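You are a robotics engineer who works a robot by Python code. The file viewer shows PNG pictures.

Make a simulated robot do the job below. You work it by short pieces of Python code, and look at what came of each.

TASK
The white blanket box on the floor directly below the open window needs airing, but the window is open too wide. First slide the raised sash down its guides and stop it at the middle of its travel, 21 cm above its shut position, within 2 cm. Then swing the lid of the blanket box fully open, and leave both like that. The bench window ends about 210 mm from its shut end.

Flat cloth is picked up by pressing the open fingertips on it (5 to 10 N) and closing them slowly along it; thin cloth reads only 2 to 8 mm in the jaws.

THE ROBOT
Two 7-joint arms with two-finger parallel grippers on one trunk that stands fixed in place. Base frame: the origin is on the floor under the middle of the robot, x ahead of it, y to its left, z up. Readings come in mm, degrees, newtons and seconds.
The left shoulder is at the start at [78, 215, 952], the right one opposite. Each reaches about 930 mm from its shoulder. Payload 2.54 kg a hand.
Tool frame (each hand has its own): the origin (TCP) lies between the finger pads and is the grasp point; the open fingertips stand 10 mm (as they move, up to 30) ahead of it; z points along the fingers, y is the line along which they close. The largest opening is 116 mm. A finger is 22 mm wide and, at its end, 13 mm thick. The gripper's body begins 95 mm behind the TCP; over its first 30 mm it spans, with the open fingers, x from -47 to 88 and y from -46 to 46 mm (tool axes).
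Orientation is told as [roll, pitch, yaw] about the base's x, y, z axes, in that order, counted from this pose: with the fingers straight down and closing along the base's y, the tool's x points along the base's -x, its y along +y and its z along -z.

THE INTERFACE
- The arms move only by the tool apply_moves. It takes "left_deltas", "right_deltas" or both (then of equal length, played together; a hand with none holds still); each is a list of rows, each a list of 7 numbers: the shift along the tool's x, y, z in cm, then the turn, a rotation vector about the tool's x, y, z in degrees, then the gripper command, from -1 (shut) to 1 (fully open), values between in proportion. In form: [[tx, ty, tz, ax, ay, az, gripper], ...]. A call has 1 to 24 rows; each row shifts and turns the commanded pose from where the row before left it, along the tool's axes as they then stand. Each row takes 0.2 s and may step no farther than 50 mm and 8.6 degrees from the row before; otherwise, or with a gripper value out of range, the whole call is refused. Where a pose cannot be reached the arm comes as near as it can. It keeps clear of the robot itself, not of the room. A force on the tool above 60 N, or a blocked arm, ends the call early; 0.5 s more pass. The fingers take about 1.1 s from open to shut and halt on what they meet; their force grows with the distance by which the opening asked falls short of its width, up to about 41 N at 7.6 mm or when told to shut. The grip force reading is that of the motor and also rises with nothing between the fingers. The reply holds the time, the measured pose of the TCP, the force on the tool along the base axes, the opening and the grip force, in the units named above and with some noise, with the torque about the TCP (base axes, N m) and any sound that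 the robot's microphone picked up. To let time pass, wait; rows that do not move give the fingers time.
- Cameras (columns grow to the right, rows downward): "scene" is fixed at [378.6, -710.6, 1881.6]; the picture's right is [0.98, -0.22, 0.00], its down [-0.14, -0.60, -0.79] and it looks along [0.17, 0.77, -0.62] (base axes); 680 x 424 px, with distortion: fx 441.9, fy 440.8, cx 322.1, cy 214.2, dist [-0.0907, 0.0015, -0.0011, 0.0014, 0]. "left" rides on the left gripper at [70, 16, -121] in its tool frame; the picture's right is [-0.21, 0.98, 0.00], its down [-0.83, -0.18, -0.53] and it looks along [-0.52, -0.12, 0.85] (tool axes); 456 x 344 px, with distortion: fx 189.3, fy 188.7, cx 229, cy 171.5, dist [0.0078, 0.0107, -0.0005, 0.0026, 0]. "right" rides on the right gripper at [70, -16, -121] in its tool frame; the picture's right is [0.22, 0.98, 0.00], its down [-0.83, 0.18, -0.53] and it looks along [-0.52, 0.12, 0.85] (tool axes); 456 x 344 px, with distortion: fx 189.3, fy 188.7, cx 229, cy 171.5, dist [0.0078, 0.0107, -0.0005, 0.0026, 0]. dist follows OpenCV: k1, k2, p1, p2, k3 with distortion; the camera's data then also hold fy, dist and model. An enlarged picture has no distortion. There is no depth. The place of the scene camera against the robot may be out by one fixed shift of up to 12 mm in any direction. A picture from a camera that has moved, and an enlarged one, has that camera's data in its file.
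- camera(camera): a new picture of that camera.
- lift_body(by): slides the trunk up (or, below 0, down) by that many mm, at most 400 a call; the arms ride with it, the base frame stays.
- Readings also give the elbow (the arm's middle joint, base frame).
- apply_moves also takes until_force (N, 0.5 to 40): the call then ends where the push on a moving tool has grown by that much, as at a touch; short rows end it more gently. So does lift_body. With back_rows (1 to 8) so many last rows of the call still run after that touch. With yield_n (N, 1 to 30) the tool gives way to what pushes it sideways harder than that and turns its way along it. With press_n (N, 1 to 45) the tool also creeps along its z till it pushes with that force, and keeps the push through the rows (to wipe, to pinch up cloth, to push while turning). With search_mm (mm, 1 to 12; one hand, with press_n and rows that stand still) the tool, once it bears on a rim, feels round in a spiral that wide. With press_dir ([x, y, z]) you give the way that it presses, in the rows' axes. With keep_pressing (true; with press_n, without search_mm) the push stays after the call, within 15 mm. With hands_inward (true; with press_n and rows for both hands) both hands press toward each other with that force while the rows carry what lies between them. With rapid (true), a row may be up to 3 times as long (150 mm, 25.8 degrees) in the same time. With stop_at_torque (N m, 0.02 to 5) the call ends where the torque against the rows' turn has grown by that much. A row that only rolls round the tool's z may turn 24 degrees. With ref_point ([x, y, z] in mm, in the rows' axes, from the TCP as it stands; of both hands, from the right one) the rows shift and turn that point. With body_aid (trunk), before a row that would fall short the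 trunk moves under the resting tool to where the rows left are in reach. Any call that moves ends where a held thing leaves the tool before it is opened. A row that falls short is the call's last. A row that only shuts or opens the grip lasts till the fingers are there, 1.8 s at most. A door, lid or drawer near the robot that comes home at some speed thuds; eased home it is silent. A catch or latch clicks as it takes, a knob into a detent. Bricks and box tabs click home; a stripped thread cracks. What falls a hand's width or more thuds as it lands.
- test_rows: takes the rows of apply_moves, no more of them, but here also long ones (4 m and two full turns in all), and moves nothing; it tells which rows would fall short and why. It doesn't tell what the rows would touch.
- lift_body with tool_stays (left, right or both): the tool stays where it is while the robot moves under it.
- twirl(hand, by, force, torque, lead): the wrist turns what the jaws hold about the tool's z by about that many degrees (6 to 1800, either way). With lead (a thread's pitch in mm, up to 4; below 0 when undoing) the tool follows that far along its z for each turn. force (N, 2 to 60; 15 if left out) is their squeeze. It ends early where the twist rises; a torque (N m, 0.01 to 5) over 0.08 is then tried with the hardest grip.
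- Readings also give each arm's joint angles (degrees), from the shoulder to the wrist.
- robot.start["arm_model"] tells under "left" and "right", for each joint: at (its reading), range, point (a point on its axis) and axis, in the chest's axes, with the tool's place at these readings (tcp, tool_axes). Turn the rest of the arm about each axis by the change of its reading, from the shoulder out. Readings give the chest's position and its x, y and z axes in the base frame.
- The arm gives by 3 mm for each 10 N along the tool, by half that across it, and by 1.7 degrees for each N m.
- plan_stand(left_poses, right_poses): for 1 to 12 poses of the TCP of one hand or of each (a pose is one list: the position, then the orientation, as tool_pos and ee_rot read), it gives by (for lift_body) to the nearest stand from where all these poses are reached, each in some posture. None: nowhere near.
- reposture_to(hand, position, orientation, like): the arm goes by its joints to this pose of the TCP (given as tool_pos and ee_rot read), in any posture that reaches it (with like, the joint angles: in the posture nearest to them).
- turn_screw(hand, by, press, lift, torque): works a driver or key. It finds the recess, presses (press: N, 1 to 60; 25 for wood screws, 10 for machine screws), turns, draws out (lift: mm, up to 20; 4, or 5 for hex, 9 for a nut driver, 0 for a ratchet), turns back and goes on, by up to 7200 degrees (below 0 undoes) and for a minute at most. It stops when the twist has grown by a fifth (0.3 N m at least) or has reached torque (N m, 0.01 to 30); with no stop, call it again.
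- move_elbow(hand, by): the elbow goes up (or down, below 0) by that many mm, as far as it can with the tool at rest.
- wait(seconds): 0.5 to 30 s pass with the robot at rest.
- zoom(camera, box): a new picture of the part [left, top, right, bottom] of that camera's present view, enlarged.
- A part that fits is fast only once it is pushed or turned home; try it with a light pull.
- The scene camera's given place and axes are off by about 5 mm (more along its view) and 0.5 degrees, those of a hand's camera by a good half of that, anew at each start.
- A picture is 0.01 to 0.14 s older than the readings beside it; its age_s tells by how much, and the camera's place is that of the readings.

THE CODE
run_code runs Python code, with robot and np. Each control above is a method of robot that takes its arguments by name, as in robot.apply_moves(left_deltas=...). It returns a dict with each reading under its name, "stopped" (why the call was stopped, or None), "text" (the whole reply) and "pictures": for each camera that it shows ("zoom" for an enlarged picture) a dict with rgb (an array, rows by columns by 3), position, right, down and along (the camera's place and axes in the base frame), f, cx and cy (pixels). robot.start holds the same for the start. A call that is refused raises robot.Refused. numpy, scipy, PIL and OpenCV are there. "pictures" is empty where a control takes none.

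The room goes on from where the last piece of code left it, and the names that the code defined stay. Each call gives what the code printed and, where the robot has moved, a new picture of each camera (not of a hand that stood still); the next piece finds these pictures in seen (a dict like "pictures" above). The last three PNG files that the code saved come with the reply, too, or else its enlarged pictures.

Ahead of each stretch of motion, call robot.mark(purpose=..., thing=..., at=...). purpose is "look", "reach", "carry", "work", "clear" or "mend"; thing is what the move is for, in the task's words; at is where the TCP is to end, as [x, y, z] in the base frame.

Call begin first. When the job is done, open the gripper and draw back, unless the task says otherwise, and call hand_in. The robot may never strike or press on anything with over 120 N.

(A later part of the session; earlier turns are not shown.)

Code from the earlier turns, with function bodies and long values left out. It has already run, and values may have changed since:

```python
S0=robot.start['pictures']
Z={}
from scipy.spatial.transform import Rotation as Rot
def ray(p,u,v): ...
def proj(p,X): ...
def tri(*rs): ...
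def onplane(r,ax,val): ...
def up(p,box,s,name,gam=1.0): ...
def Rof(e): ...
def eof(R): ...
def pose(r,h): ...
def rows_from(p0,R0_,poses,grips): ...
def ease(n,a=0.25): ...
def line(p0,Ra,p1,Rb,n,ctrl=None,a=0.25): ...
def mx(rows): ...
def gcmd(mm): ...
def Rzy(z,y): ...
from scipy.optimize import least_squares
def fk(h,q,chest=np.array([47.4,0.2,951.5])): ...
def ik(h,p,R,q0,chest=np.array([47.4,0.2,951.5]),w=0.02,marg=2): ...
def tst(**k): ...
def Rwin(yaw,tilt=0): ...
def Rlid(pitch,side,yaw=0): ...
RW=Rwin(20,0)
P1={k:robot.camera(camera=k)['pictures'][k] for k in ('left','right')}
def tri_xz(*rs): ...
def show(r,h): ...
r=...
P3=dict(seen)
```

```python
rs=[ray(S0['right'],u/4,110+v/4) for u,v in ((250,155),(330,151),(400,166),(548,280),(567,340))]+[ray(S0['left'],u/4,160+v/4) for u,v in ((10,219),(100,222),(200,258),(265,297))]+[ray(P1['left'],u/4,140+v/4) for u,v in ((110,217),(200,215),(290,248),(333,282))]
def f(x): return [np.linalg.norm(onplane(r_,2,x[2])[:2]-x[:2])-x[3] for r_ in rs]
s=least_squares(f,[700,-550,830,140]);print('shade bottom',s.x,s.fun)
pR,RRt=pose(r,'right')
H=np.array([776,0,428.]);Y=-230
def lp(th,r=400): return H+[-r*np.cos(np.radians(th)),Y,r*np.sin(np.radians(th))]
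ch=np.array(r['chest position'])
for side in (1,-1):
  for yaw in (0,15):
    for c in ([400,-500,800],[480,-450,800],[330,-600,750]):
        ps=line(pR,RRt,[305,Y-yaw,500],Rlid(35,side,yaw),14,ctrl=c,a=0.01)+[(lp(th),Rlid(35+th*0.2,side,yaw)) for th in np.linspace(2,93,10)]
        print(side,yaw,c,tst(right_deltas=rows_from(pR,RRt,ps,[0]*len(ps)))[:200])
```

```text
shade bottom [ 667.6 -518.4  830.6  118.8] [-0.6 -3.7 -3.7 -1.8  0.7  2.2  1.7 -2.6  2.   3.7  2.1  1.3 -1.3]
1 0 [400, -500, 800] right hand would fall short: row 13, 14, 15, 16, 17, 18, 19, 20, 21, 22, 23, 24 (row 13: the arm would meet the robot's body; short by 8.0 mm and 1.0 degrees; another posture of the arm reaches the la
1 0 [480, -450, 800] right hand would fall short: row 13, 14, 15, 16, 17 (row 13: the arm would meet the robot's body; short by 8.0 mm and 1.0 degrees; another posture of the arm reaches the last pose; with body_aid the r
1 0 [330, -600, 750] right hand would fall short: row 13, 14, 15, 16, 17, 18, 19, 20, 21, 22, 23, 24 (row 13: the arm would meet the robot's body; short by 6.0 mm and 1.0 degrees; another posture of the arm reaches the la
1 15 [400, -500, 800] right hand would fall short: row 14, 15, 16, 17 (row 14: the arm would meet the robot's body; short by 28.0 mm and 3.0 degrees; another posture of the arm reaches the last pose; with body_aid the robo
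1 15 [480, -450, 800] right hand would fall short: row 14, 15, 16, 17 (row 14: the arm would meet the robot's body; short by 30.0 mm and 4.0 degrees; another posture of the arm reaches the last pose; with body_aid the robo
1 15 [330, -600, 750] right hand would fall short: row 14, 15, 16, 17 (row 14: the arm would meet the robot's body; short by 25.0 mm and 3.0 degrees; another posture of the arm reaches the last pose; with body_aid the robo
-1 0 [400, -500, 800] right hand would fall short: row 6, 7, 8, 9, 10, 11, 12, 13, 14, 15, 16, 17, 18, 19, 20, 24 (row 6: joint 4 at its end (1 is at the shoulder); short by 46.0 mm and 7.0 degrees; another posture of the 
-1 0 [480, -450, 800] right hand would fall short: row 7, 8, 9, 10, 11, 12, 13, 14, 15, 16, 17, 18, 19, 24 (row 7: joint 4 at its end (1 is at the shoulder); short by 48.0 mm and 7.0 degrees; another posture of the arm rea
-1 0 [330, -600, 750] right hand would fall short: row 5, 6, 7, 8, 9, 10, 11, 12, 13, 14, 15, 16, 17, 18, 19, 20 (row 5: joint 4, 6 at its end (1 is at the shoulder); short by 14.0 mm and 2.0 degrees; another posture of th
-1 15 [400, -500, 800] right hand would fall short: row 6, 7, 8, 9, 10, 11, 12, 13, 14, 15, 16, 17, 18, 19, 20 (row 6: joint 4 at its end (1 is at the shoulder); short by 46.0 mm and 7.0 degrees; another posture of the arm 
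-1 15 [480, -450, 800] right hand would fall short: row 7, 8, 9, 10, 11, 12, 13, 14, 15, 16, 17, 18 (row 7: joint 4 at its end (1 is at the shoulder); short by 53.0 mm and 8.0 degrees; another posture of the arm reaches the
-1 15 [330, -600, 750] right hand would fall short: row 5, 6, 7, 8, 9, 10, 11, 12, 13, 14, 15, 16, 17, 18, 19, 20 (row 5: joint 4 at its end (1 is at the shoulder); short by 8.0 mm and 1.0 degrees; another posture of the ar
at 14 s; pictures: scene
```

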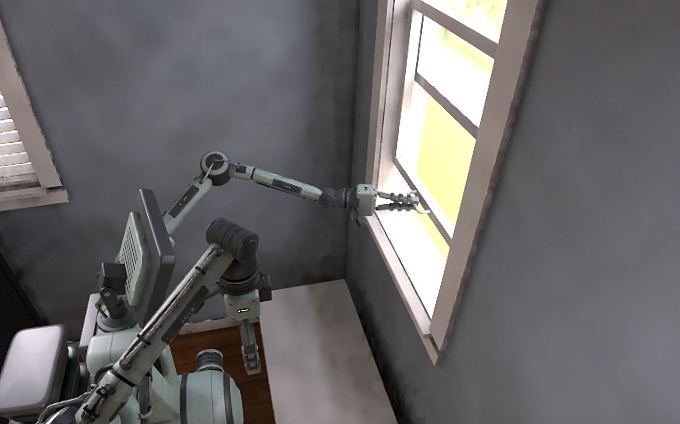

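```python
qR=np.array(r['right_joint angles'])
for pitch,yaw,Y in ((35,10,-235),(35,20,-230),(25,20,-230)):
  Rg=Rlid(pitch,-1,yaw);g=np.array([375,Y,450.])-80*Rg[:,2]
  for seed in ([-45,15,-5,107,-45,-12,-27],[-45,5,15,107,0,-20,-50],[-30,40,-35,107,-60,-40,10]):
    q,e1,e2=ik('right',g,Rg,np.array(seed,float),ch)
    ps=[fk('right',qR+(q-qR)*s,ch)[:2] for s in np.linspace(0,1,15)[1:]]
    P=np.array([a for a,b in ps])
    ps2=ps+[(lp(th),Rlid(pitch+th*(55-pitch)/93,-1,yaw*(1-th/93))) for th in np.linspace(2,93,10)]
    rows=rows_from(pR,RRt,ps2,[0]*len(ps2));a=np.array(rows)[:14]
    print(pitch,yaw,q,round(e1),'max',P.max(0),'min',P.min(0),'len',np.linalg.norm(a[:,:3],axis=1).sum().round(),np.linalg.norm(a[:,3:6],axis=1).sum().round())
    print('    ',tst(right_deltas=rows)[:220])
```

```text
35 10 [-48.   25.4  -6.6 109.1 -42.2  -4.2 -25. ] 0 max [ 559.6 -248.9 1188.9] min [ 310.5 -604.5  495.2] len 123.0 133.0
     right hand would fall short: row 15, 16, 17, 18, 19, 20, 21, 22, 23, 24 (row 15: the arm would meet the robot's body; short by 29.0 mm and 0.0 degrees; another posture of the arm reaches the last pose; with body_aid the 
35 10 [-48.3  23.   -4.7 109.1  -8.8  -3.1 -60.1] 0 max [ 550.7 -248.9 1188.8] min [ 310.5 -552.3  494.6] len 117.0 121.0
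     right hand would fall short: row 15, 16, 17, 18, 19, 20, 21, 22, 23, 24 (row 15: the arm would meet the robot's body; short by 29.0 mm and 0.0 degrees; another posture of the arm reaches the last pose; with body_aid the 
35 10 [-36.1  50.6 -34.5 109.1 -73.2 -30.1  26.2] 0 max [ 529.7 -248.9 1187.8] min [ 310.5 -673.4  495.2] len 130.0 161.0
     right hand would fall short: row 15, 16, 17, 18, 19, 20, 21, 22, 23, 24 (row 15: the arm would meet the robot's body; short by 31.0 mm and 0.0 degrees; another posture of the arm reaches the last pose; with body_aid the 
35 20 [-46.2  33.7  -6.7 104.8 -39.3   6.7 -19.6] 0 max [ 583.3 -257.4 1192. ] min [ 313.4 -611.8  493.1] len 125.0 142.0
     every row is in reach
35 20 [-45.6  37.1  -9.8 104.8  -5.4   5.3 -51. ] 0 max [ 571.4 -257.4 1191.1] min [ 313.4 -564.8  493.1] len 118.0 128.0
     every row is in reach
35 20 [-27.3  60.5 -45.3 104.9 -91.2 -27.8  53.9] 0 max [ 536.2 -257.4 1191.5] min [ 313.4 -708.   493.1] len 135.0 188.0
     every row is in reach
25 20 [-45.1  18.1   2.9  95.6 -39.5  25.1 -34.5] 0 max [ 599.9 -257.4 1198.3] min [ 306.9 -651.4  481.8] len 133.0 153.0
     every row is in reach
25 20 [-45.   26.7  -5.2  95.6 -13.   21.1 -54.8] 0 max [ 593.5 -257.4 1195.9] min [ 306.9 -612.1  481.8] len 128.0 142.0
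     every row is in reach
25 20 [ -20.6   57.5  -56.9   95.6 -105.3  -42.5   64. ] 0 max [ 503.6 -257.4 1193.9] min [ 306.9 -771.7  481.8] len 144.0 209.0
     every row is in reach
at 14 s; pictures: scene
```

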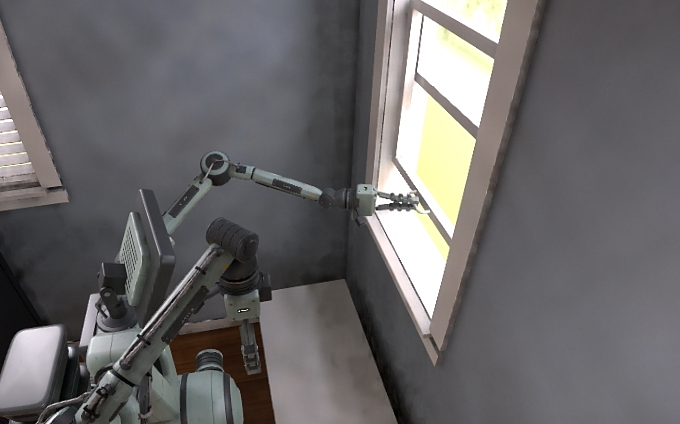

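```python
def sm(x): x=np.clip(x,0,1);return x*x*(3-2*x)
def descent(g,Rg,c,ss,s0=0.35):
    out=[];Rm=Rlid(90,-1,0)
    r1=Rot.from_matrix(RRt.T@Rm).as_rotvec();r2=Rot.from_matrix(Rg@Rm.T).as_rotvec()
    for s in ss:
        q=(1-s)**2*pR+2*s*(1-s)*np.array(c,float)+s*s*g
        out.append((q,Rot.from_rotvec(r2*sm((s-s0)/(1.15-s0))/sm((1-s0)/(1.15-s0))).as_matrix()@RRt@Rot.from_rotvec(r1*s).as_matrix()))
    return out
for pitch,yaw,Y in ((35,20,-235),(28,20,-235)):
  Rg=Rlid(pitch,-1,yaw);g=np.array([375,Y,445.])-80*Rg[:,2]
  for c in ([360,-400,860],[360,-480,860],[300,-480,860],[300,-550,900]):
   for s0 in (0.3,0.5):
    ps=descent(g,Rg,c,np.linspace(0,1,15)[1:],s0)
    ps2=ps+[(lp(th),Rlid(pitch+th*(55-pitch)/93,-1,yaw*(1-th/93))) for th in np.linspace(2,93,10)]
    rows=rows_from(pR,RRt,ps2,[0]*len(ps2))
    print(pitch,c,s0,tst(right_deltas=rows)[:200])
```

```text
35 [360, -400, 860] 0.3 right hand would fall short: row 8, 9, 10, 11, 12, 13, 14, 15 (row 8: joint 4 at its end (1 is at the shoulder); short by 17.0 mm and 3.0 degrees; another posture of the arm reaches the last pose; wit
35 [360, -400, 860] 0.5 every row is in reach
35 [360, -480, 860] 0.3 every row is in reach
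35 [360, -480, 860] 0.5 every row is in reach
35 [300, -480, 860] 0.3 right hand would fall short: row 8, 9, 10, 11 (row 8: joint 4 at its end (1 is at the shoulder); short by 17.0 mm and 3.0 degrees; another posture of the arm reaches the last pose; with body_aid the r
35 [300, -480, 860] 0.5 every row is in reach
35 [300, -550, 900] 0.3 every row is in reach
35 [300, -550, 900] 0.5 every row is in reach
28 [360, -400, 860] 0.3 right hand would fall short: row 8, 9, 10, 11, 12, 13, 14, 15, 16, 17, 18 (row 8: joint 4 at its end (1 is at the shoulder); short by 36.0 mm and 7.0 degrees; another posture of the arm reaches the la
28 [360, -400, 860] 0.5 every row is in reach
28 [360, -480, 860] 0.3 every row is in reach
28 [360, -480, 860] 0.5 every row is in reach
28 [300, -480, 860] 0.3 right hand would fall short: row 8, 9, 10, 11, 12, 13, 14, 15, 16 (row 8: joint 4 at its end (1 is at the shoulder); short by 40.0 mm and 8.0 degrees; another posture of the arm reaches the last pose;
28 [300, -480, 860] 0.5 every row is in reach
28 [300, -550, 900] 0.3 right hand would fall short: row 12 (row 12: joint 3 at its end (1 is at the shoulder); short by 48.0 mm and 9.0 degrees; another posture of the arm reaches the last pose; with body_aid the robot look
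28 [300, -550, 900] 0.5 every row is in reach
at 14 s; pictures: scene
```

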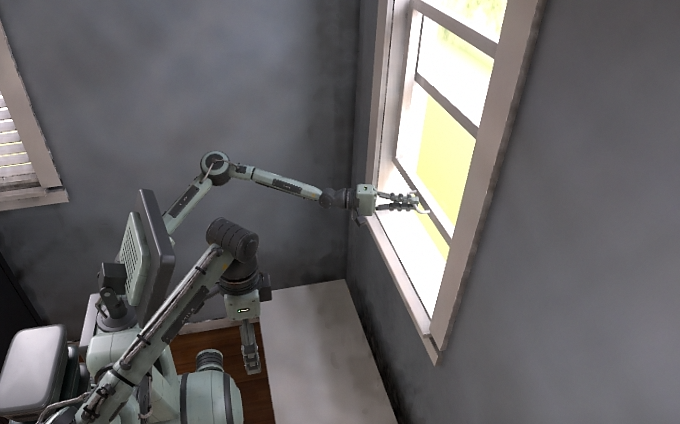

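```python
print('dark thing',[onplane(ray(P1['right'],82,12),2,z) for z in (0,300,600)])
Rg=Rlid(28,-1,20);g=np.array([375,-235,445.])-80*Rg[:,2]
pl,Rl=pose(r,'left')
back=pl-190*RW[:,2]
psR=descent(g,Rg,[350,-450,860],ease(24,0.2),0.42)
rowsR=rows_from(pR,RRt,psR,np.linspace(1,gcmd(62),24))
psL=line(pl,Rl,back,Rl,12);psL+=[psL[-1]]*12
rowsL=rows_from(pl,Rl,psL,[gcmd(55)]*24)
t=tst(left_deltas=rowsL,right_deltas=rowsR);print(t,mx(rowsR))
if 'every row' in t and mx(rowsR)[0]<50 and mx(rowsR)[1]<8.6:
    robot.mark(purpose='clear',thing='handle of the window sash',at=[float(v) for v in back])
    r=robot.apply_moves(left_deltas=[[0,0,0,0,0,0,gcmd(55)]]+rowsL[:12]);show(r,'left')
    if r['stopped'] is None:
        robot.mark(purpose='reach',thing='lid of the blanket box',at=[float(v) for v in g])
        r=robot.apply_moves(right_deltas=rowsR);show(r,'right')
```

```text
dark thing [array([  289. , -1045.2,     0. ]), array([ 288.3, -863.6,  300. ]), array([ 287.7, -682. ,  600. ])]
every row is in reach (np.float64(40.61905880901561), np.float64(9.267615314636288))
at 14 s; pictures: scene
```

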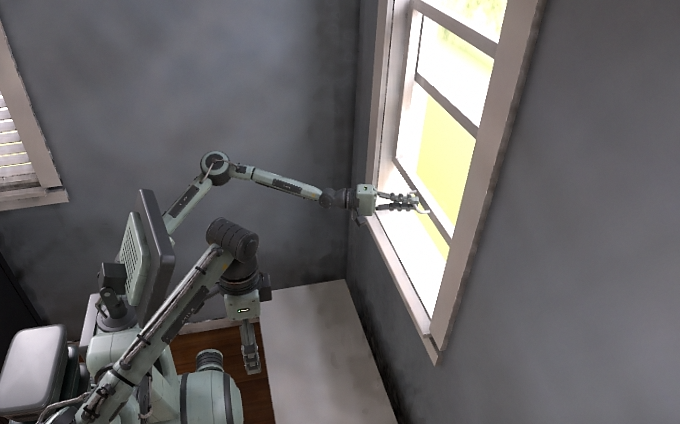

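```python
def resample(fn,n,a=0.2):
    ss=np.linspace(0,1,201);ps=fn(ss);L=[0]
    for (p,R),(q,Q) in zip(ps[:-1],ps[1:]):
        L.append(L[-1]+np.hypot(np.linalg.norm(q-p)/50,np.degrees(Rot.from_matrix(R.T@Q).magnitude())/8.6))
    return fn(np.interp(ease(n,a)*L[-1],L,ss))
psR=resample(lambda ss:descent(g,Rg,[350,-450,860],ss,0.42),24,0.15)
rowsR=rows_from(pR,RRt,psR,np.linspace(1,gcmd(62),24))
t=tst(left_deltas=rowsL,right_deltas=rowsR);print(t,mx(rowsR))
if 'every row' in t and mx(rowsR)[0]<50 and mx(rowsR)[1]<8.6:
    robot.mark(purpose='clear',thing='handle of the window sash',at=[float(v) for v in back])
    r=robot.apply_moves(left_deltas=[[0,0,0,0,0,0,gcmd(55)]]+rowsL[:12]);show(r,'left')
    if r['stopped'] is None:
        robot.mark(purpose='reach',thing='lid of the blanket box',at=[float(v) for v in g])
        r=robot.apply_moves(right_deltas=rowsR);show(r,'right')
```

```text
every row is in reach (np.float64(43.9846703008015), np.float64(7.286753160516192))
t 18.0 stopped None tool_pos=[668.2, 298.9, 1113.3] ee_rot=[-89.8, 0.0, 70.3] force=[0.0, 0.3, 0.3] ft_torque=[0.02, -0.01, -0.03] opening=55.1 gripper_force=0.1 joint angles=[-21.2, 115.2, 18.1, 114.2, -31.2, -17.1, -127.8] elbow=[149.9, 526.6, 1186.7] chest [47.7, 0.8, 1051.1]
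t 23.3 stopped None tool_pos=[306.8, -262.0, 480.3] ee_rot=[-63.5, -9.3, 107.8] force=[-0.4, 0.3, 0.5] ft_torque=[-0.01, -0.01, 0.01] opening=61.7 gripper_force=0.0 joint angles=[-40.6, 44.8, -23.5, 97.5, 45.8, 22.7, -99.1] elbow=[-75.1, -455.8, 845.5] chest [47.7, 0.8, 1051.6]
at 23 s; pictures: scene, right, left
```

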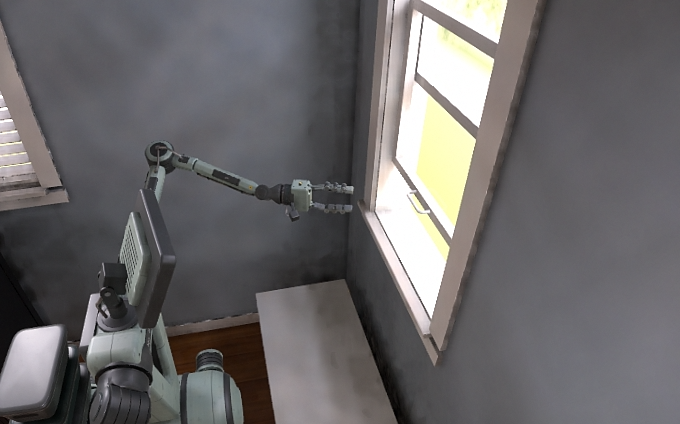

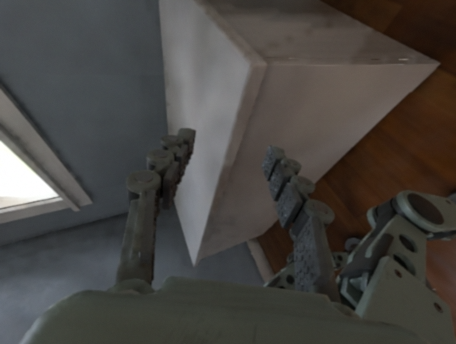

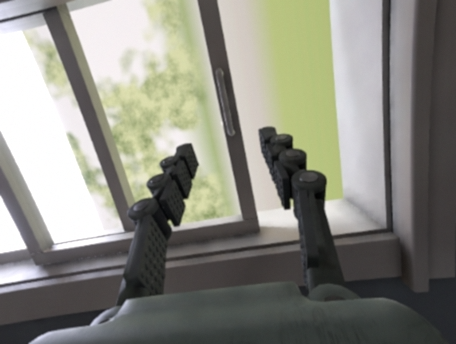

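```python
P4=dict(seen)
Z['r5']=robot.zoom(camera='right',box=[215,30,305,100])['pictures']['zoom']
Z['r6']=robot.zoom(camera='right',box=[150,0,450,230])['pictures']['zoom']
Z['r7']=robot.zoom(camera='right',box=[160,215,260,290])['pictures']['zoom']
for k,n in (('r5','a'),('r6','b'),('r7','c')): up(Z[k],(0,0,456,347),2,n+'.png',0.7)
```

```text
at 23 s; pictures: a.png, b.png, c.png
```

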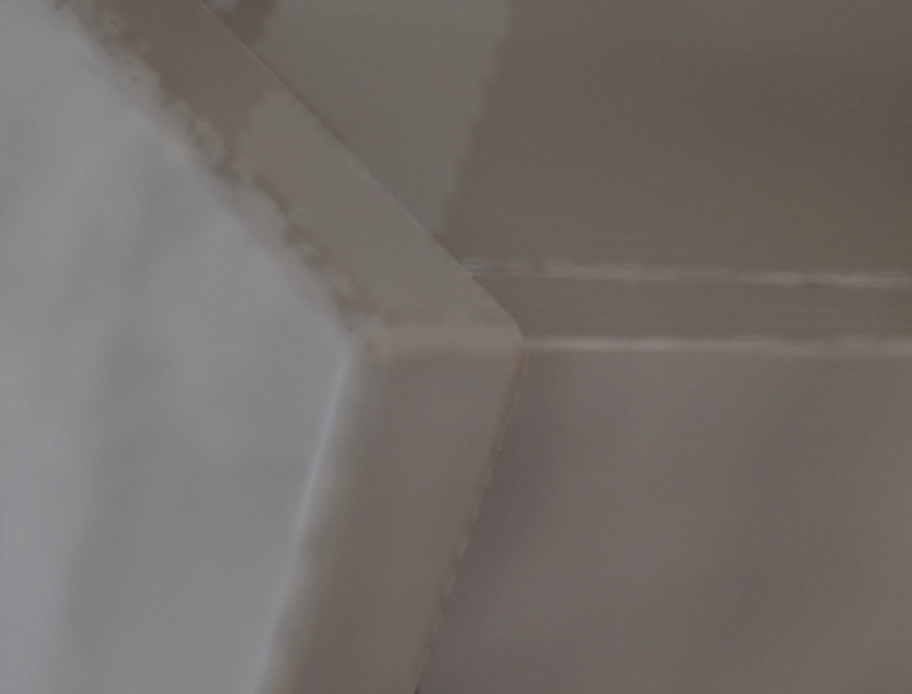

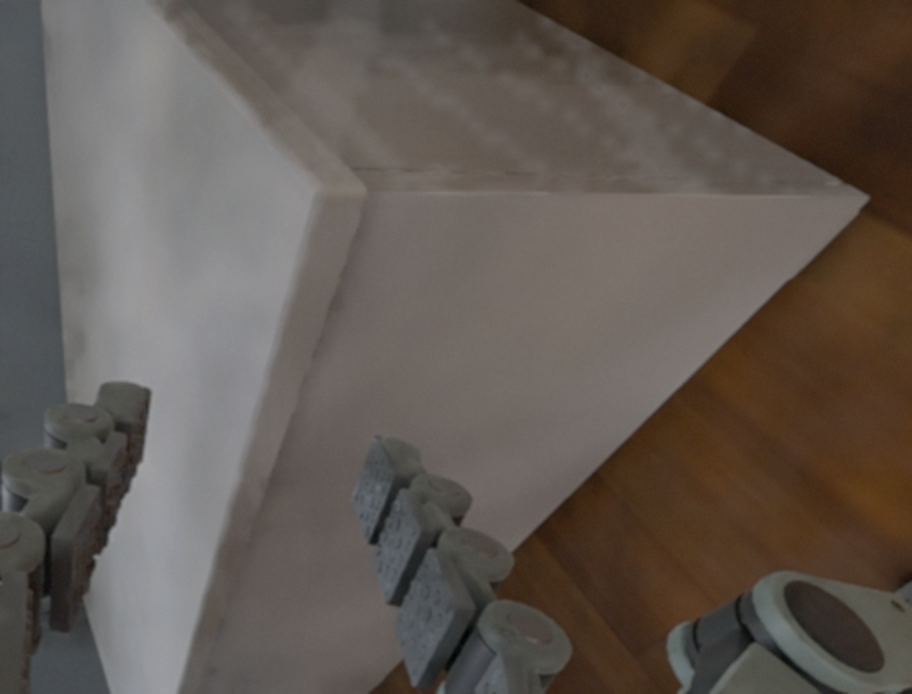

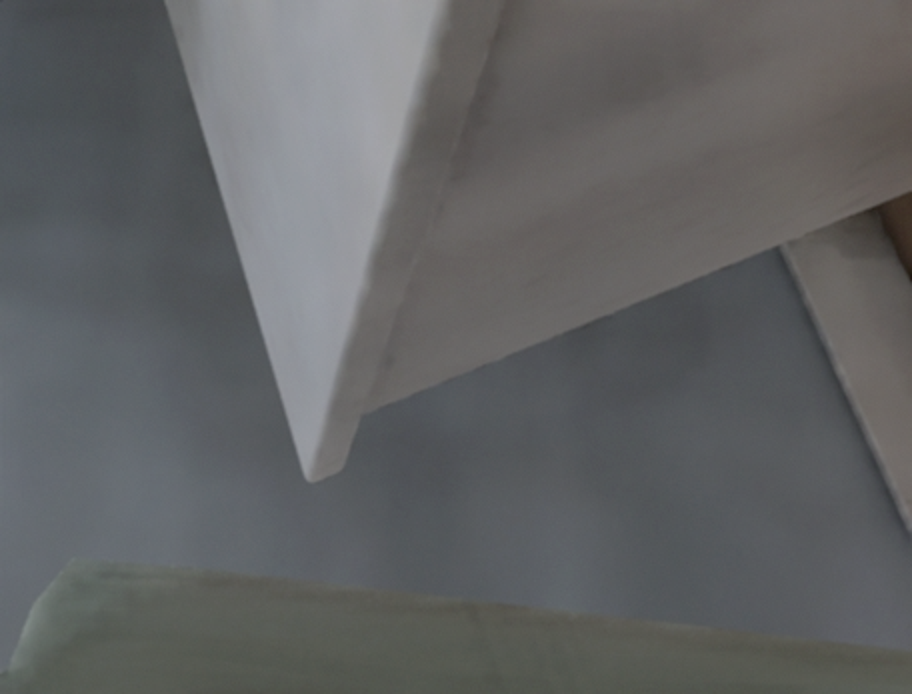

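```python
def rr(k,u,v): return ray(Z[k],u/2-.25,v/2-.25)
A,e=tri(rr('r5',348,338),ray(Z['r1'],49,70),ray(Z['l1'],17,151));print('near top corner',A,e)
B,e=tri(rr('r7',308,484),ray(Z['r1'],429,161),ray(Z['l1'],427,52),ray(P4['scene'],256,293));print('far top corner',B,e)
print('cam',Z['r5']['position'])
print('near top/bottom',onplane(rr('r5',348,338),0,A[0]),onplane(rr('r5',529,340),0,A[0]))
print('far top/bottom',onplane(rr('r7',308,484),1,B[1]),onplane(rr('r7',344,469),1,B[1]))
print('front face far',onplane(rr('r7',365,413),1,B[1]),onplane(rr('r7',905,194),1,B[1]))
print('foot',onplane(rr('r6',870,198),2,0),onplane(rr('r6',515,551),2,0),onplane(rr('r6',525,2),2,0))
print('foot tri',tri(rr('r6',870,198),ray(Z['r1'],63,65)))
for x in (395,400,405): print('body edge',onplane(rr('r5',530,345),0,x),onplane(rr('r5',905,347),0,x))
print('back edge',onplane(rr('r6',43,2),2,A[2]),onplane(rr('r6',65,390),2,A[2]),onplane(rr('r6',43,2),0,776))
p,R=pose(r,'right')
for sy in (31,-31): print([2*proj(Z['r6'],p+R@[sx,sy,d]) for d in (25,30) for sx in (11,-11)])
```

```text
near top corner [ 375.8 -300.8  439.8] [2.1, 2.6, 4.0]
far top corner [379.3 599.6 436.3] [5.0, 2.8, 5.3, 4.7]
cam [ 235.4 -369.4  536. ]
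near top/bottom [ 375.8 -302.8  441.3] [ 375.8 -302.9  423. ]
far top/bottom [384.3 599.6 435.8] [384.3 599.6 417. ]
front face far [405.5 599.6 398.9] [405.1 599.6  65.4]
foot [ 418.1 -282.3    0. ] [417.  126.4   0. ] [ 771.8 -286.1    0. ]
foot tri (array([ 398.4, -292.8,   59.9]), [1.1, 1.1])
body edge [ 395.  -293.3  407.1] [ 395.  -293.6  357.2]
body edge [ 400.  -290.9  403.1] [ 400.  -291.2  351.6]
body edge [ 405.  -288.5  399.1] [ 405.  -288.8  346. ]
back edge [ 752.2 -244.   439.8] [773.3 117.5 439.8] [ 776.  -238.3  435.4]
[array([372.3, 442.6]), array([348.4, 508.8]), array([369.2, 435.1]), array([346.1, 500.2])]
[array([148.8, 396.8]), array([139.5, 469. ]), array([151.6, 390.2]), array([142.3, 461.1])]
at 23 s; pictures: none, as the robot has not moved
```

```python
TIP=28.
HX,HZ=776.,425.
def edge(th,Y=-235.):
    Rl=Rot.from_rotvec([0,np.radians(th),0]).as_matrix()
    return np.array([HX,Y,HZ])+Rl@np.array([376-HX,0,421-HZ]),Rl[:,0],Rl[:,2]
def hook(th,pitch,yaw,d,w,gap=0,Y=-235.):
    # d: how far the leading corner of the lower fingertip lies past the lid's lower front edge
    Eo,u,n=edge(th,Y);R=Rlid(pitch,-1,yaw)
    f=np.array([np.cos(np.radians(pitch)),0,-np.sin(np.radians(pitch))])
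    tip=Eo+(f if pitch>th else u)*d+R[:,1]*gap-f*11*abs(np.sin(np.radians(yaw)))
    return tip-R@np.array([0,w/2,TIP]),R
G2,R2=hook(0,28,20,20,62,gap=3)
print(G2,'tip corner',G2+R2@[11,31,TIP])
ps=line(p,R,G2,R2,9,a=0.45)
def sched(th): return hook(th,np.interp(th,[0,25,95],[28,30,60]),np.interp(th,[0,25,80],[20,20,0]),np.interp(th,[0,5,30],[20,20,30]),np.interp(th,[0,40,80],[62,62,36]))
full=ps+[sched(th) for th in np.linspace(2,93,15)]
t=tst(right_deltas=rows_from(p,R,full,[0]*24));print(t)
if 'every row' in t:
    robot.mark(purpose='reach',thing='lid of the blanket box',at=[float(v) for v in G2])
    r=robot.apply_moves(right_deltas=rows_from(p,R,ps,[gcmd(62)]*9));show(r,'right')
    Z['r8']=robot.zoom(camera='right',box=[160,95,320,215])['pictures']['zoom'];up(Z['r8'],(0,0,456,347),2,'a.png',0.7)
```

```text
[ 380.3 -244.6  450.5] tip corner [ 392.3 -245.3  409. ]
every row is in reach
t 25.5 stopped None tool_pos=[379.4, -246.2, 451.0] ee_rot=[-63.4, -9.3, 107.8] force=[0.7, -0.3, 0.1] ft_torque=[0.02, 0.01, -0.04] opening=61.7 gripper_force=0.1 joint angles=[-26.3, 40.2, -28.5, 89.1, 43.4, 17.1, -95.7] elbow=[-28.2, -436.8, 798.8] chest [47.7, 0.8, 1051.6]
at 26 s; pictures: scene, right, a.png
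```

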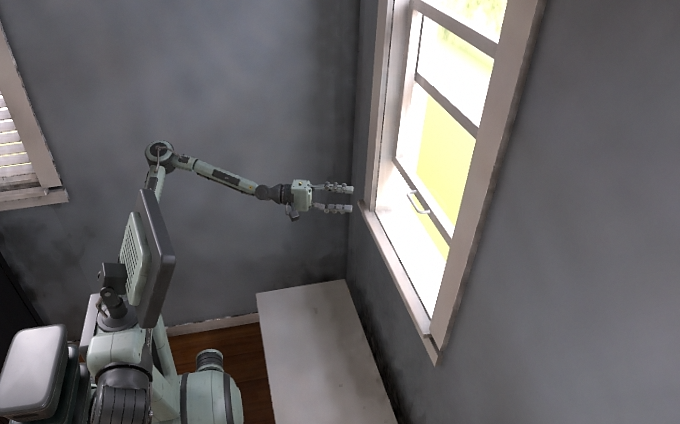

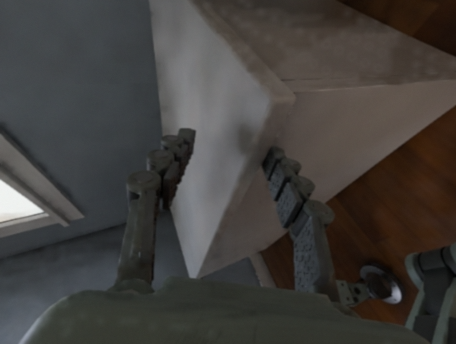

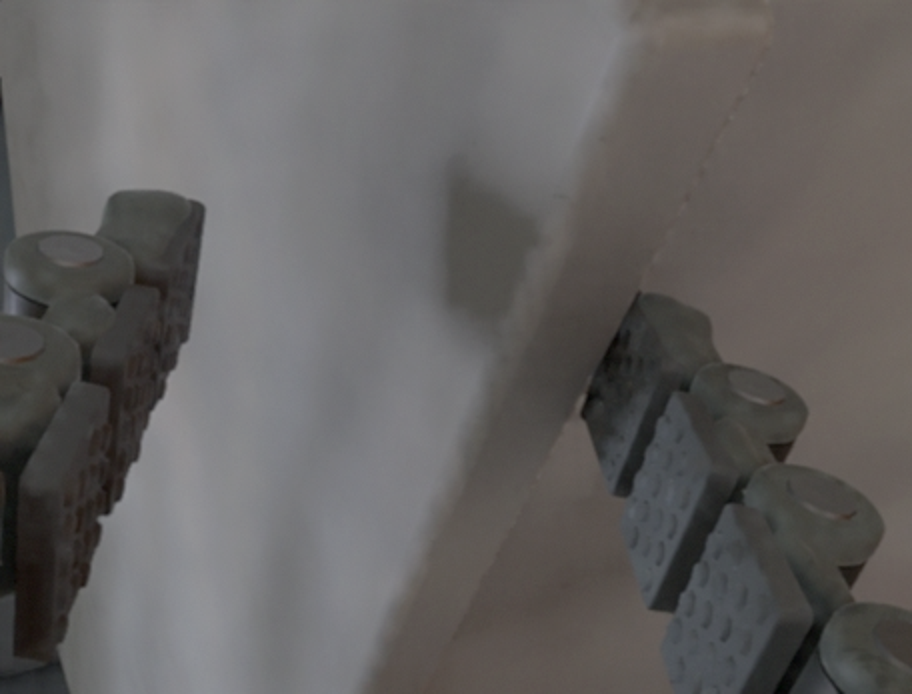

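```python
C,e=tri(rr('r5',529,340),rr('r8',776,25));print('lower corner',C,e)
print('top corner',tri(rr('r5',348,338),rr('r8',618,26),ray(Z['r1'],49,70)))
print('edge at x=376',onplane(rr('r8',640,285),0,376))
p,R=pose(r,'right')
ths=35*ease(20,0.35)
ps=[sched(th) for th in ths]
rows=rows_from(p,R,ps,[gcmd(62)]*20)
t=tst(right_deltas=rows);print(t,mx(rows))
if 'every row' in t and abs(C[0]-376)<6:
    robot.mark(purpose='work',thing='lid of the blanket box',at=[float(v) for v in ps[-1][0]])
    r=robot.apply_moves(right_deltas=rows);show(r,'right')
    Z['r9']=robot.zoom(camera='right',box=[170,80,340,210])['pictures']['zoom'];up(Z['r9'],(0,0,456,347),2,'a.png',0.7)
    Z['s11']=robot.zoom(camera='scene',box=[200,190,440,424])['pictures']['zoom'];up(Z['s11'],(0,0,680,423),1,'b.png',0.8)
```

```text
lower corner [ 380.9 -299.9  419.2] [0.7, 0.7]
top corner (array([ 379.1, -300.9,  440. ]), [0.9, 1.4, 1.1])
edge at x=376 [ 376.  -267.5  425.2]
every row is in reach (np.float64(17.003147542416333), np.float64(1.28174331859717))
t 29.8 stopped None tool_pos=[459.5, -244.6, 673.3] ee_rot=[-55.9, -9.2, 103.7] force=[-9.6, -1.8, -7.4] ft_torque=[-0.17, 0.45, 0.09] opening=62.8 gripper_force=6.7 joint angles=[-29.1, 26.6, 5.9, 129.5, 35.1, -43.1, -89.4] elbow=[-55.7, -374.7, 770.6] chest [47.7, 0.6, 1051.2]
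at 30 s; pictures: scene, right, a.png, b.png
```

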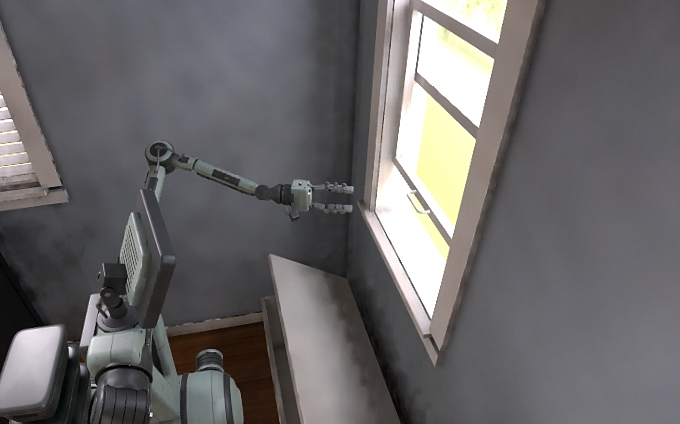

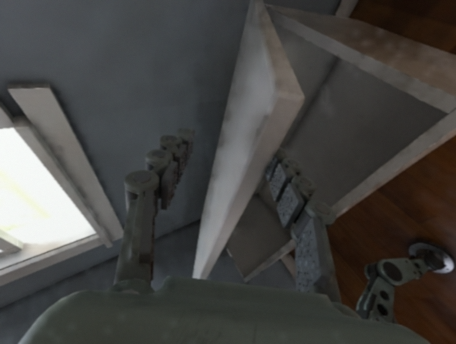

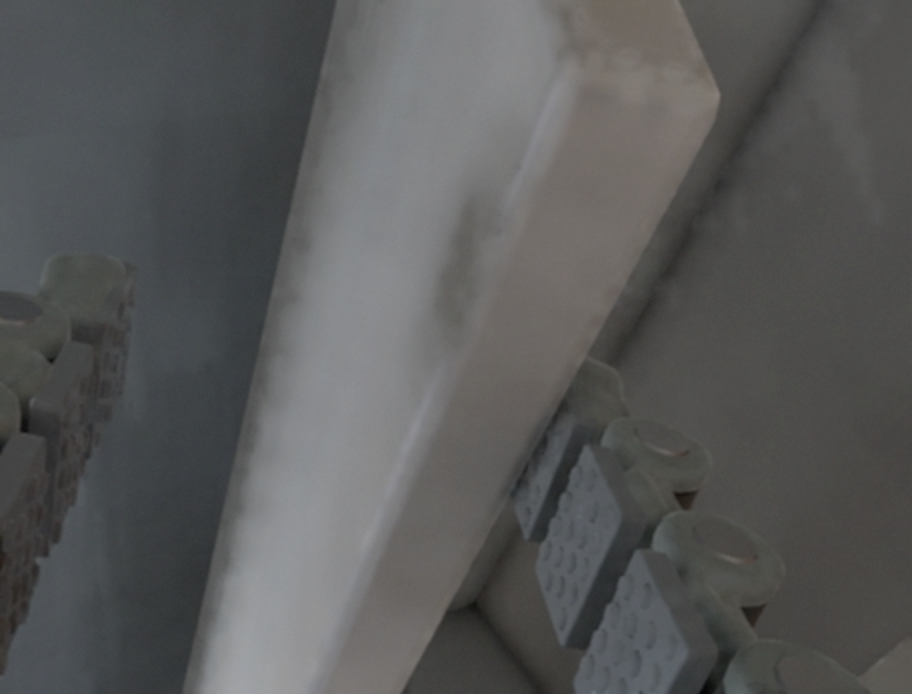

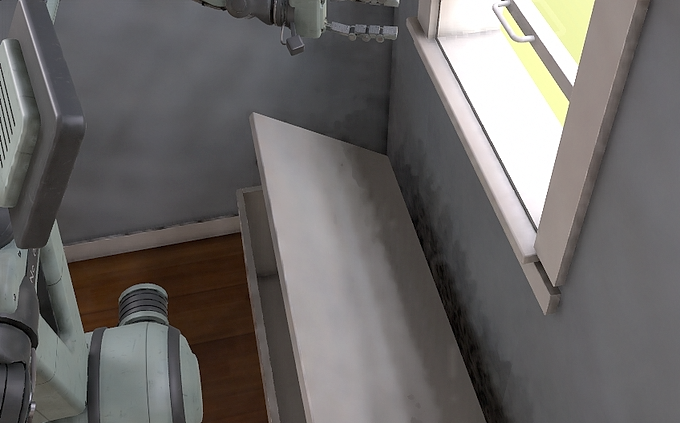

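```python
P5=dict(seen)
b0=onplane(ray(Z['s3'],374,68),2,439.5);print('rear top before',b0,'now',onplane(ray(Z['s11'],388,156),1,b0[1]))
print('front top far now',onplane(ray(Z['s11'],253,112),1,b0[1]),'before',onplane(ray(P4['scene'],256,293),1,b0[1]))
lo=onplane(rr('r9',724,97),1,-300.5);tp=onplane(rr('r9',566,58),1,-300.5)
print('near lower/top',lo,tp,'model',edge(35)[0])
p,R=pose(r,'right');print('lower tip',p+R@[11,31,TIP],p+R@[-11,31,TIP])
Z['r10']=robot.zoom(camera='right',box=[220,0,320,70])['pictures']['zoom'];up(Z['r10'],(0,0,456,347),2,'a.png',0.7)
Z['r11']=robot.zoom(camera='right',box=[0,65,100,145])['pictures']['zoom'];up(Z['r11'],(0,0,456,347),2,'b.png',0.7)
```

```text
rear top before [776.8 600.3 439.5] now [788.  600.3 438.5]
front top far now [459.7 600.3 659.6] before [381.6 600.3 441.6]
near lower/top [ 452.2 -300.5  641. ] [ 462.6 -300.5  656. ] model [ 446.  -235.   651.2]
lower tip [ 466.1 -247.3  630.7] [ 461.  -226.2  634.2]
at 30 s; pictures: a.png, b.png
```

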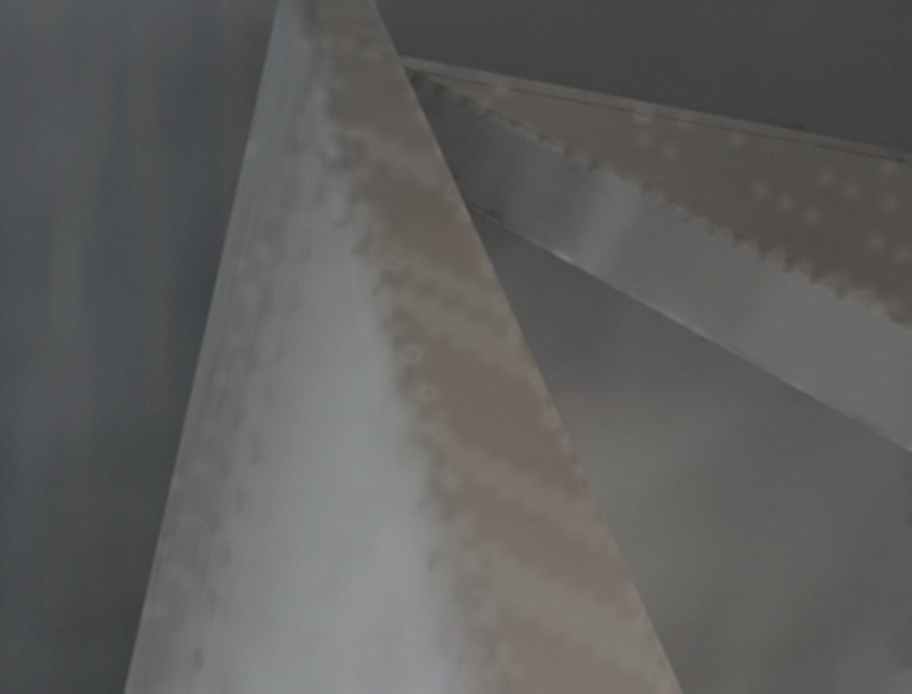

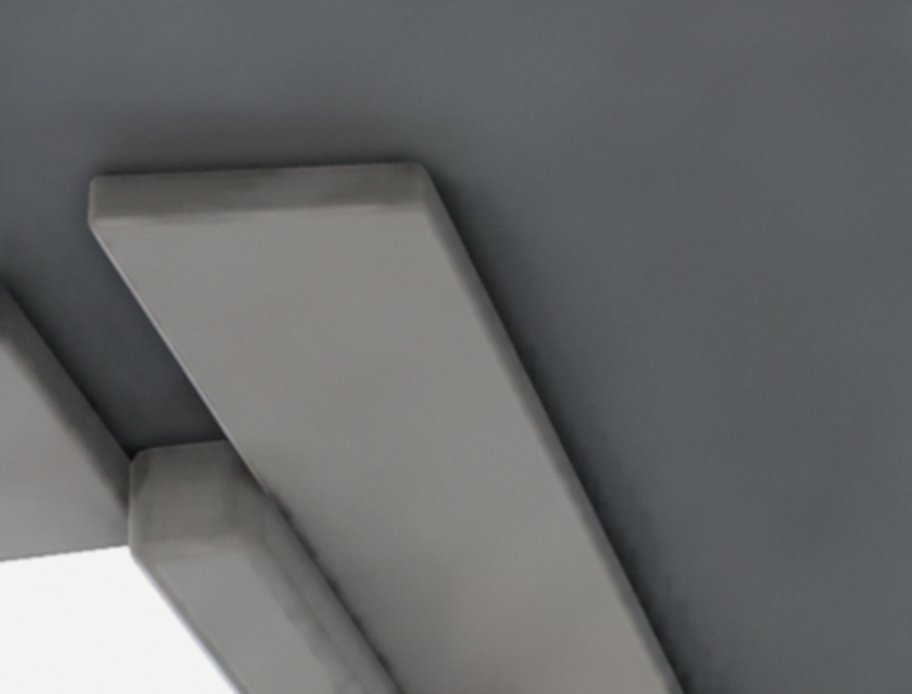

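```python
print('apron lower front',tri(rr('r11',436,205),ray(Z['s4'],364,377),ray(Z['r2'],60,77)))
print('apron lower at wall',tri(rr('r11',424,161),ray(Z['s4'],391,372)))
HX,HZ=776.,420.
def edge(th,Y=-235.):
    Rl=Rot.from_rotvec([0,np.radians(th),0]).as_matrix()
    return np.array([HX,Y,HZ])+Rl@np.array([-394.,0,0]),Rl[:,0],Rl[:,2]
wf=lambda th: float(np.interp(th,[36,72],[62,39]))
def sched(th): return hook(th,np.interp(th,[34.3,88,95],[34.3,58,62]),np.interp(th,[34.3,80],[16.4,0]),np.interp(th,[34.3,55],[20,29]),wf(th))
print(sched(34.3)[0],p)
ths=34.5+(88-34.5)*ease(22,0.35)
ps=[sched(th) for th in ths]
rows=rows_from(p,R,ps,[gcmd(wf(th)) for th in ths])
t=tst(right_deltas=rows_from(p,R,ps+[sched(92),sched(96)],[0]*24));print(t,mx(rows))
pe,Re=ps[-1];print('end',pe,'upper finger outer tip',pe+Re@[0,-19.5-13,30])
if 'every row' in t:
    robot.mark(purpose='work',thing='lid of the blanket box',at=[float(v) for v in ps[-1][0]])
    r=robot.apply_moves(right_deltas=rows);show(r,'right')
    Z['r12']=robot.zoom(camera='right',box=[140,60,340,210])['pictures']['zoom'];up(Z['r12'],(0,0,456,347),2,'a.png',0.7)
    Z['s12']=robot.zoom(camera='scene',box=[300,190,480,424])['pictures']['zoom'];up(Z['s12'],(0,0,680,423),2,'b.png',0.8)
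```

```text
apron lower front (array([ 834.1, -113.8,  804.2]), [1.5, 2.2, 1.1])
apron lower at wall (array([ 851. , -114.4,  805.3]), [2.1, 2.1])
[ 459.8 -242.9  673.3] [ 459.5 -244.6  673.3]
every row is in reach (np.float64(22.418520399929292), np.float64(1.9305113738215327))
end [ 765.  -235.   818.9] upper finger outer tip [ 808.4 -235.   810.6]
t 34.5 stopped None tool_pos=[768.0, -232.2, 825.8] ee_rot=[-32.9, 0.4, 89.6] force=[0.4, 0.5, 0.6] ft_torque=[-0.01, 0.0, 0.01] opening=38.9 gripper_force=0.0 joint angles=[51.2, 15.2, -17.3, 77.3, 19.0, -91.2, -77.0] elbow=[354.3, -301.8, 853.7] chest [47.8, 0.9, 1051.4]
at 35 s; pictures: scene, right, a.png, b.png
```

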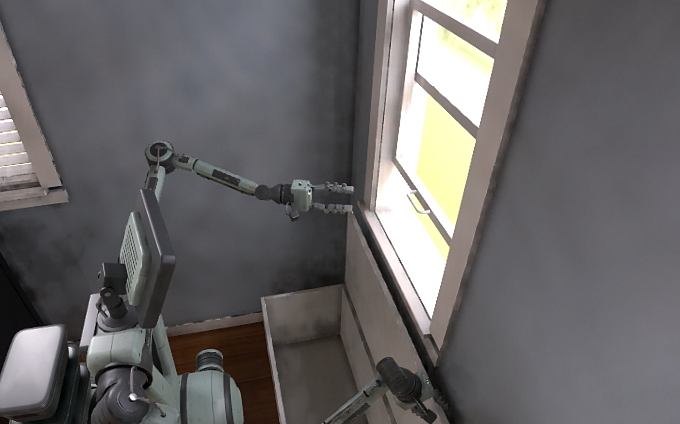

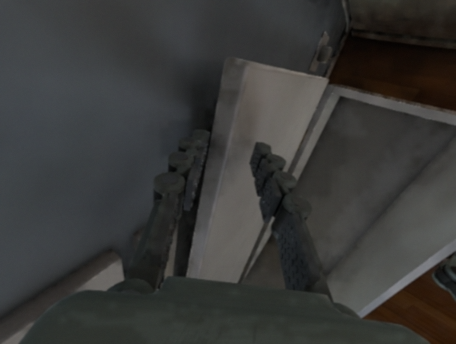

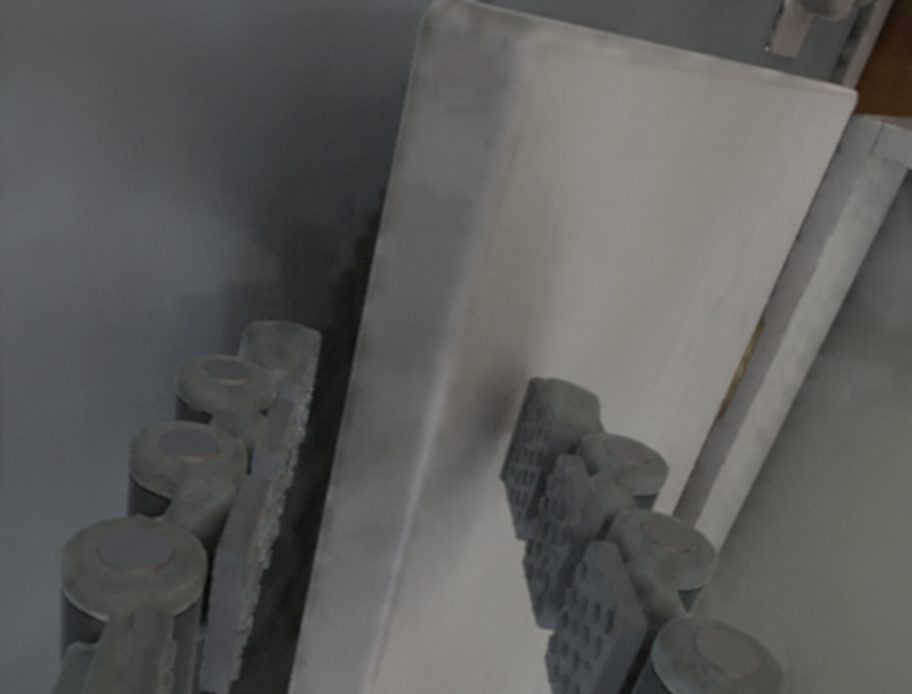

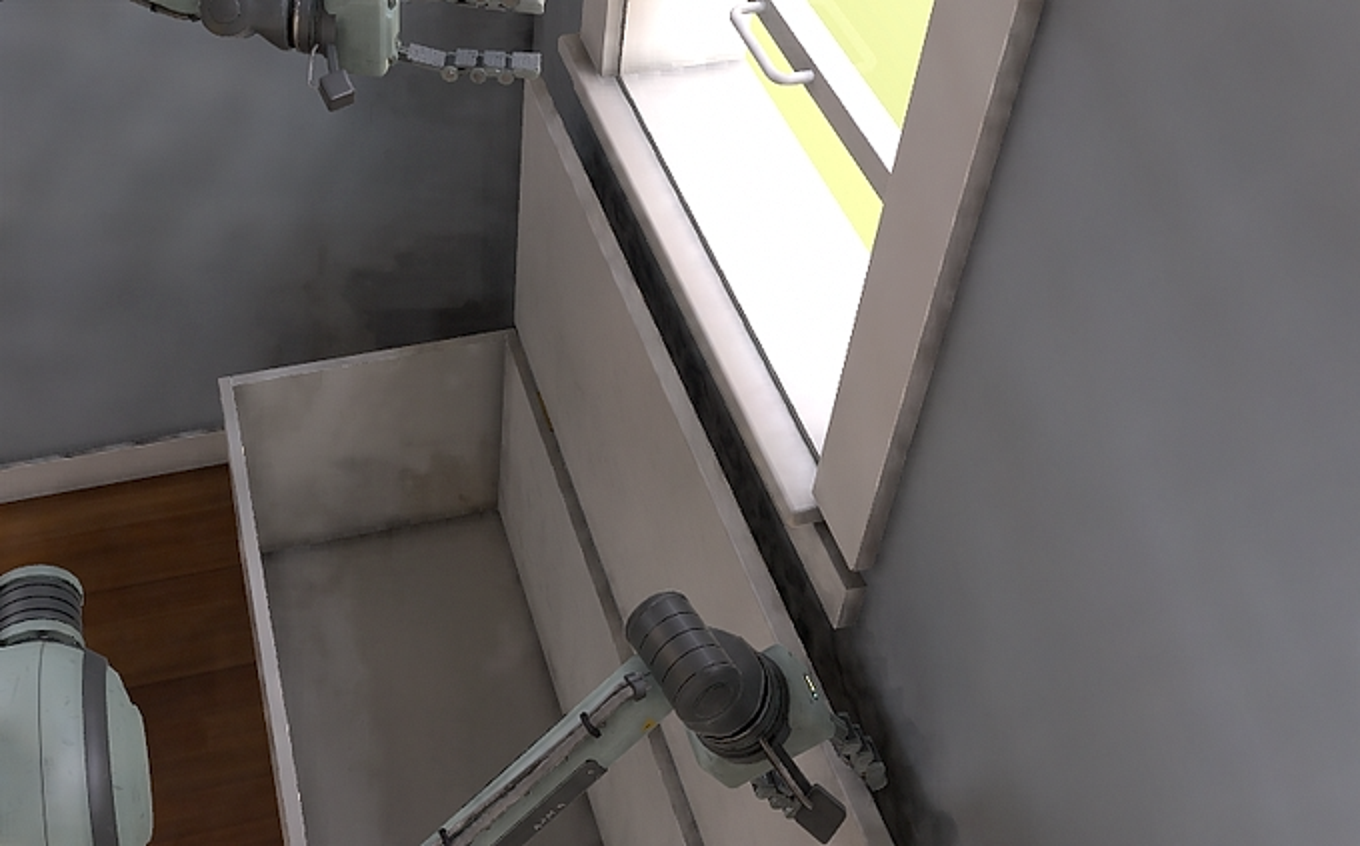

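```python
p,R=pose(r,'right')
Z['r13']=robot.zoom(camera='right',box=[195,35,285,105])['pictures']['zoom'];up(Z['r13'],(0,0,456,347),2,'a.png',0.7)
lo=onplane(rr('r12',532,22),1,-300.5);tp=onplane(rr('r12',425,-5),1,-300.5);hg=onplane(rr('r12',860,92),1,-300.5)
print(lo,tp,hg)
print('tool coords',R.T@(lo-p),R.T@(tp-p))
print('lower tip',p+R@[0,19.5,30],'upper tip',p+R@[0,-19.5,30],'outer',p+R@[0,-32.5,30])
print([2*proj(Z['r12'],p+R@[11,sy,30]) for sy in (19.5,-19.5)])
print('scene',onplane(rr('s12',524,84),1,600.3),onplane(rr('s12',543,80),1,600.3),onplane(rr('s12',514,323),1,600.3))
```

```text
[ 813.3 -300.5  731.4] [ 832.  -300.5  748.6] [ 10554.6   -300.5 -77961.9]
tool coords [ 67.3  13.1 104.5] [ 67.3 -12.  100.2]
lower tip [ 767.9 -232.4  790. ] upper tip [ 800.7 -232.5  811.2] outer [ 811.6 -232.6  818.3]
[array([524.9, 385.3]), array([321.6, 343.1])]
scene [776.7 600.3 809.4] [798.8 600.3 811.3] [777.8 600.3 420. ]
at 35 s; pictures: a.png
```

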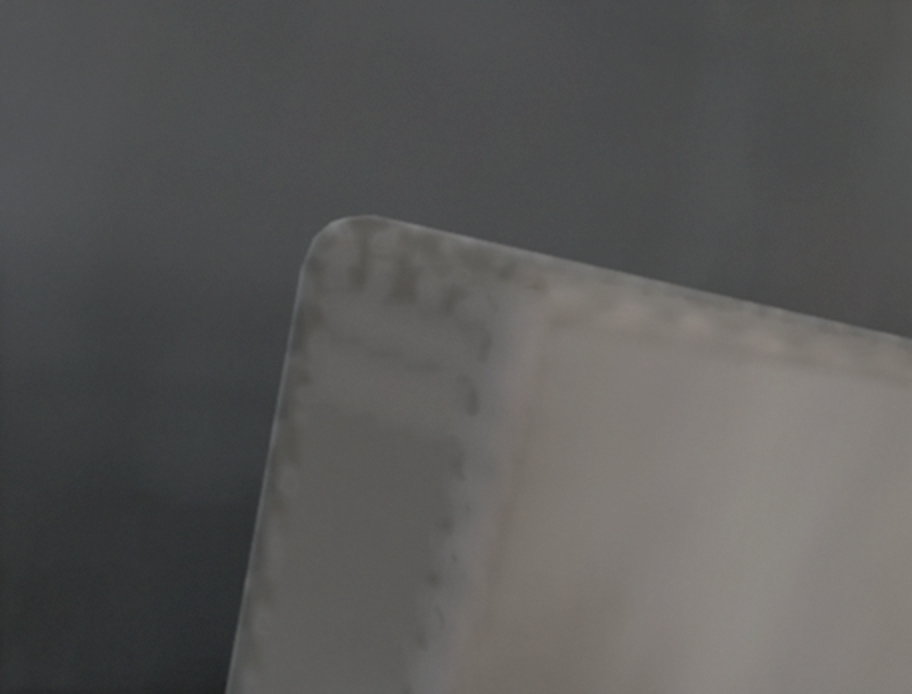

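```python
for z in (808,812,816):
    print(z,'underside edge',onplane(rr('r12',440,400),2,z),onplane(rr('r13',535,270),2,z),'top edge',onplane(rr('r12',352,370),2,z),onplane(rr('r13',300,280),2,z))
print(tri_xz(rr('r12',352,370),rr('s12',543,80),rr('s12',795,630)))
```

```text
808 underside edge [ 776.  -241.7  808. ] [ 783.3 -301.3  808. ] top edge [ 795.2 -239.6  808. ] [ 801.7 -297.   808. ]
812 underside edge [ 774.1 -243.6  812. ] [ 781.2 -301.4  812. ] top edge [ 792.7 -241.6  812. ] [ 799.  -297.2  812. ]
816 underside edge [ 772.3 -245.5  816. ] [ 779.1 -301.4  816. ] top edge [ 790.3 -243.6  816. ] [ 796.3 -297.4  816. ]
(array([810.2,   0. , 783.8]), [0.0, 0.5, 0.5])
at 35 s; pictures: none, as the robot has not moved
```

```python
T0=p+R@[0,19.5,30]
steps=np.r_[2,3,np.full(6,3.5),np.linspace(3,1.4,6),np.full(10,1.3)]
xs=T0[0]+np.cumsum(steps);ps=[]
for i,x in enumerate(xs):
    Rk=Rlid(np.interp(x,[768,785,812,821],[57,55,38,31]),-1,0)
    w=np.interp(i,[0,3],[39,35])
    ps.append((np.array([x,T0[1],np.interp(x,[776,821],[790,788])])-Rk@[0,w/2,30],Rk))
print(xs,np.array([(a+b@[0,-30.5,30])[0] for a,b in ps]))
rows=rows_from(p,R,ps,[gcmd(35)]*24)
t=tst(right_deltas=rows);print(t,mx(rows))
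if 'every row' in t:
    robot.mark(purpose='work',thing='lid of the blanket box',at=[float(v) for v in ps[-1][0]])
    r=robot.apply_moves(right_deltas=rows,until_force=4);show(r,'right')
    p,R=pose(r,'right');print('lower tip',p+R@[0,17.5,30],'upper tip',p+R@[0,-17.5,30],'outer',p+R@[0,-30.5,30])
    Z['r14']=robot.zoom(camera='right',box=[140,60,340,210])['pictures']['zoom'];up(Z['r14'],(0,0,456,347),2,'a.png',0.7)
    Z['s13']=robot.zoom(camera='scene',box=[300,190,480,424])['pictures']['zoom'];up(Z['s13'],(0,0,680,423),2,'b.png',0.8)
```

```text
[769.9 772.9 776.4 779.9 783.4 786.9 790.4 793.9 796.9 799.6 802.  804.
 805.7 807.1 808.4 809.7 811.  812.3 813.6 814.9 816.2 817.5 818.8 820.1] [811.7 814.  816.8 819.5 822.8 825.7 828.  830.4 832.3 834.  835.5 836.8
 837.8 838.7 839.4 840.2 841.  841.7 842.3 843.  843.6 844.2 844.7 845.3]
every row is in reach (np.float64(3.2557992981246957), np.float64(2.2037037037037113))
t 39.0 stopped stopped in row 19 (right hand): the force on the tool changed by as much as was asked; the commanded pose now lies on the row's line, as far along as the tool got tool_pos=[798.0, -233.8, 821.3] ee_rot=[-51.7, -0.3, 90.1] force=[-0.7, -0.4, 0.0] ft_torque=[0.0, 0.04, -0.02] opening=35.1 gripper_force=0.5 joint angles=[42.1, 16.7, -16.6, 83.4, 14.1, -69.6, -75.2] elbow=[316.3, -308.9, 815.6] chest [47.6, 0.8, 1051.4]
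   stopped in row 19 (right hand) the force on the tool changed by as much as was asked; the commanded pose now lies on the row's line, as far along as the tool got
lower tip [ 810.7 -233.6  789. ] upper tip [ 832.4 -233.7  816.4] outer [ 840.4 -233.8  826.6]
at 39 s; pictures: scene, right, a.png, b.png
```

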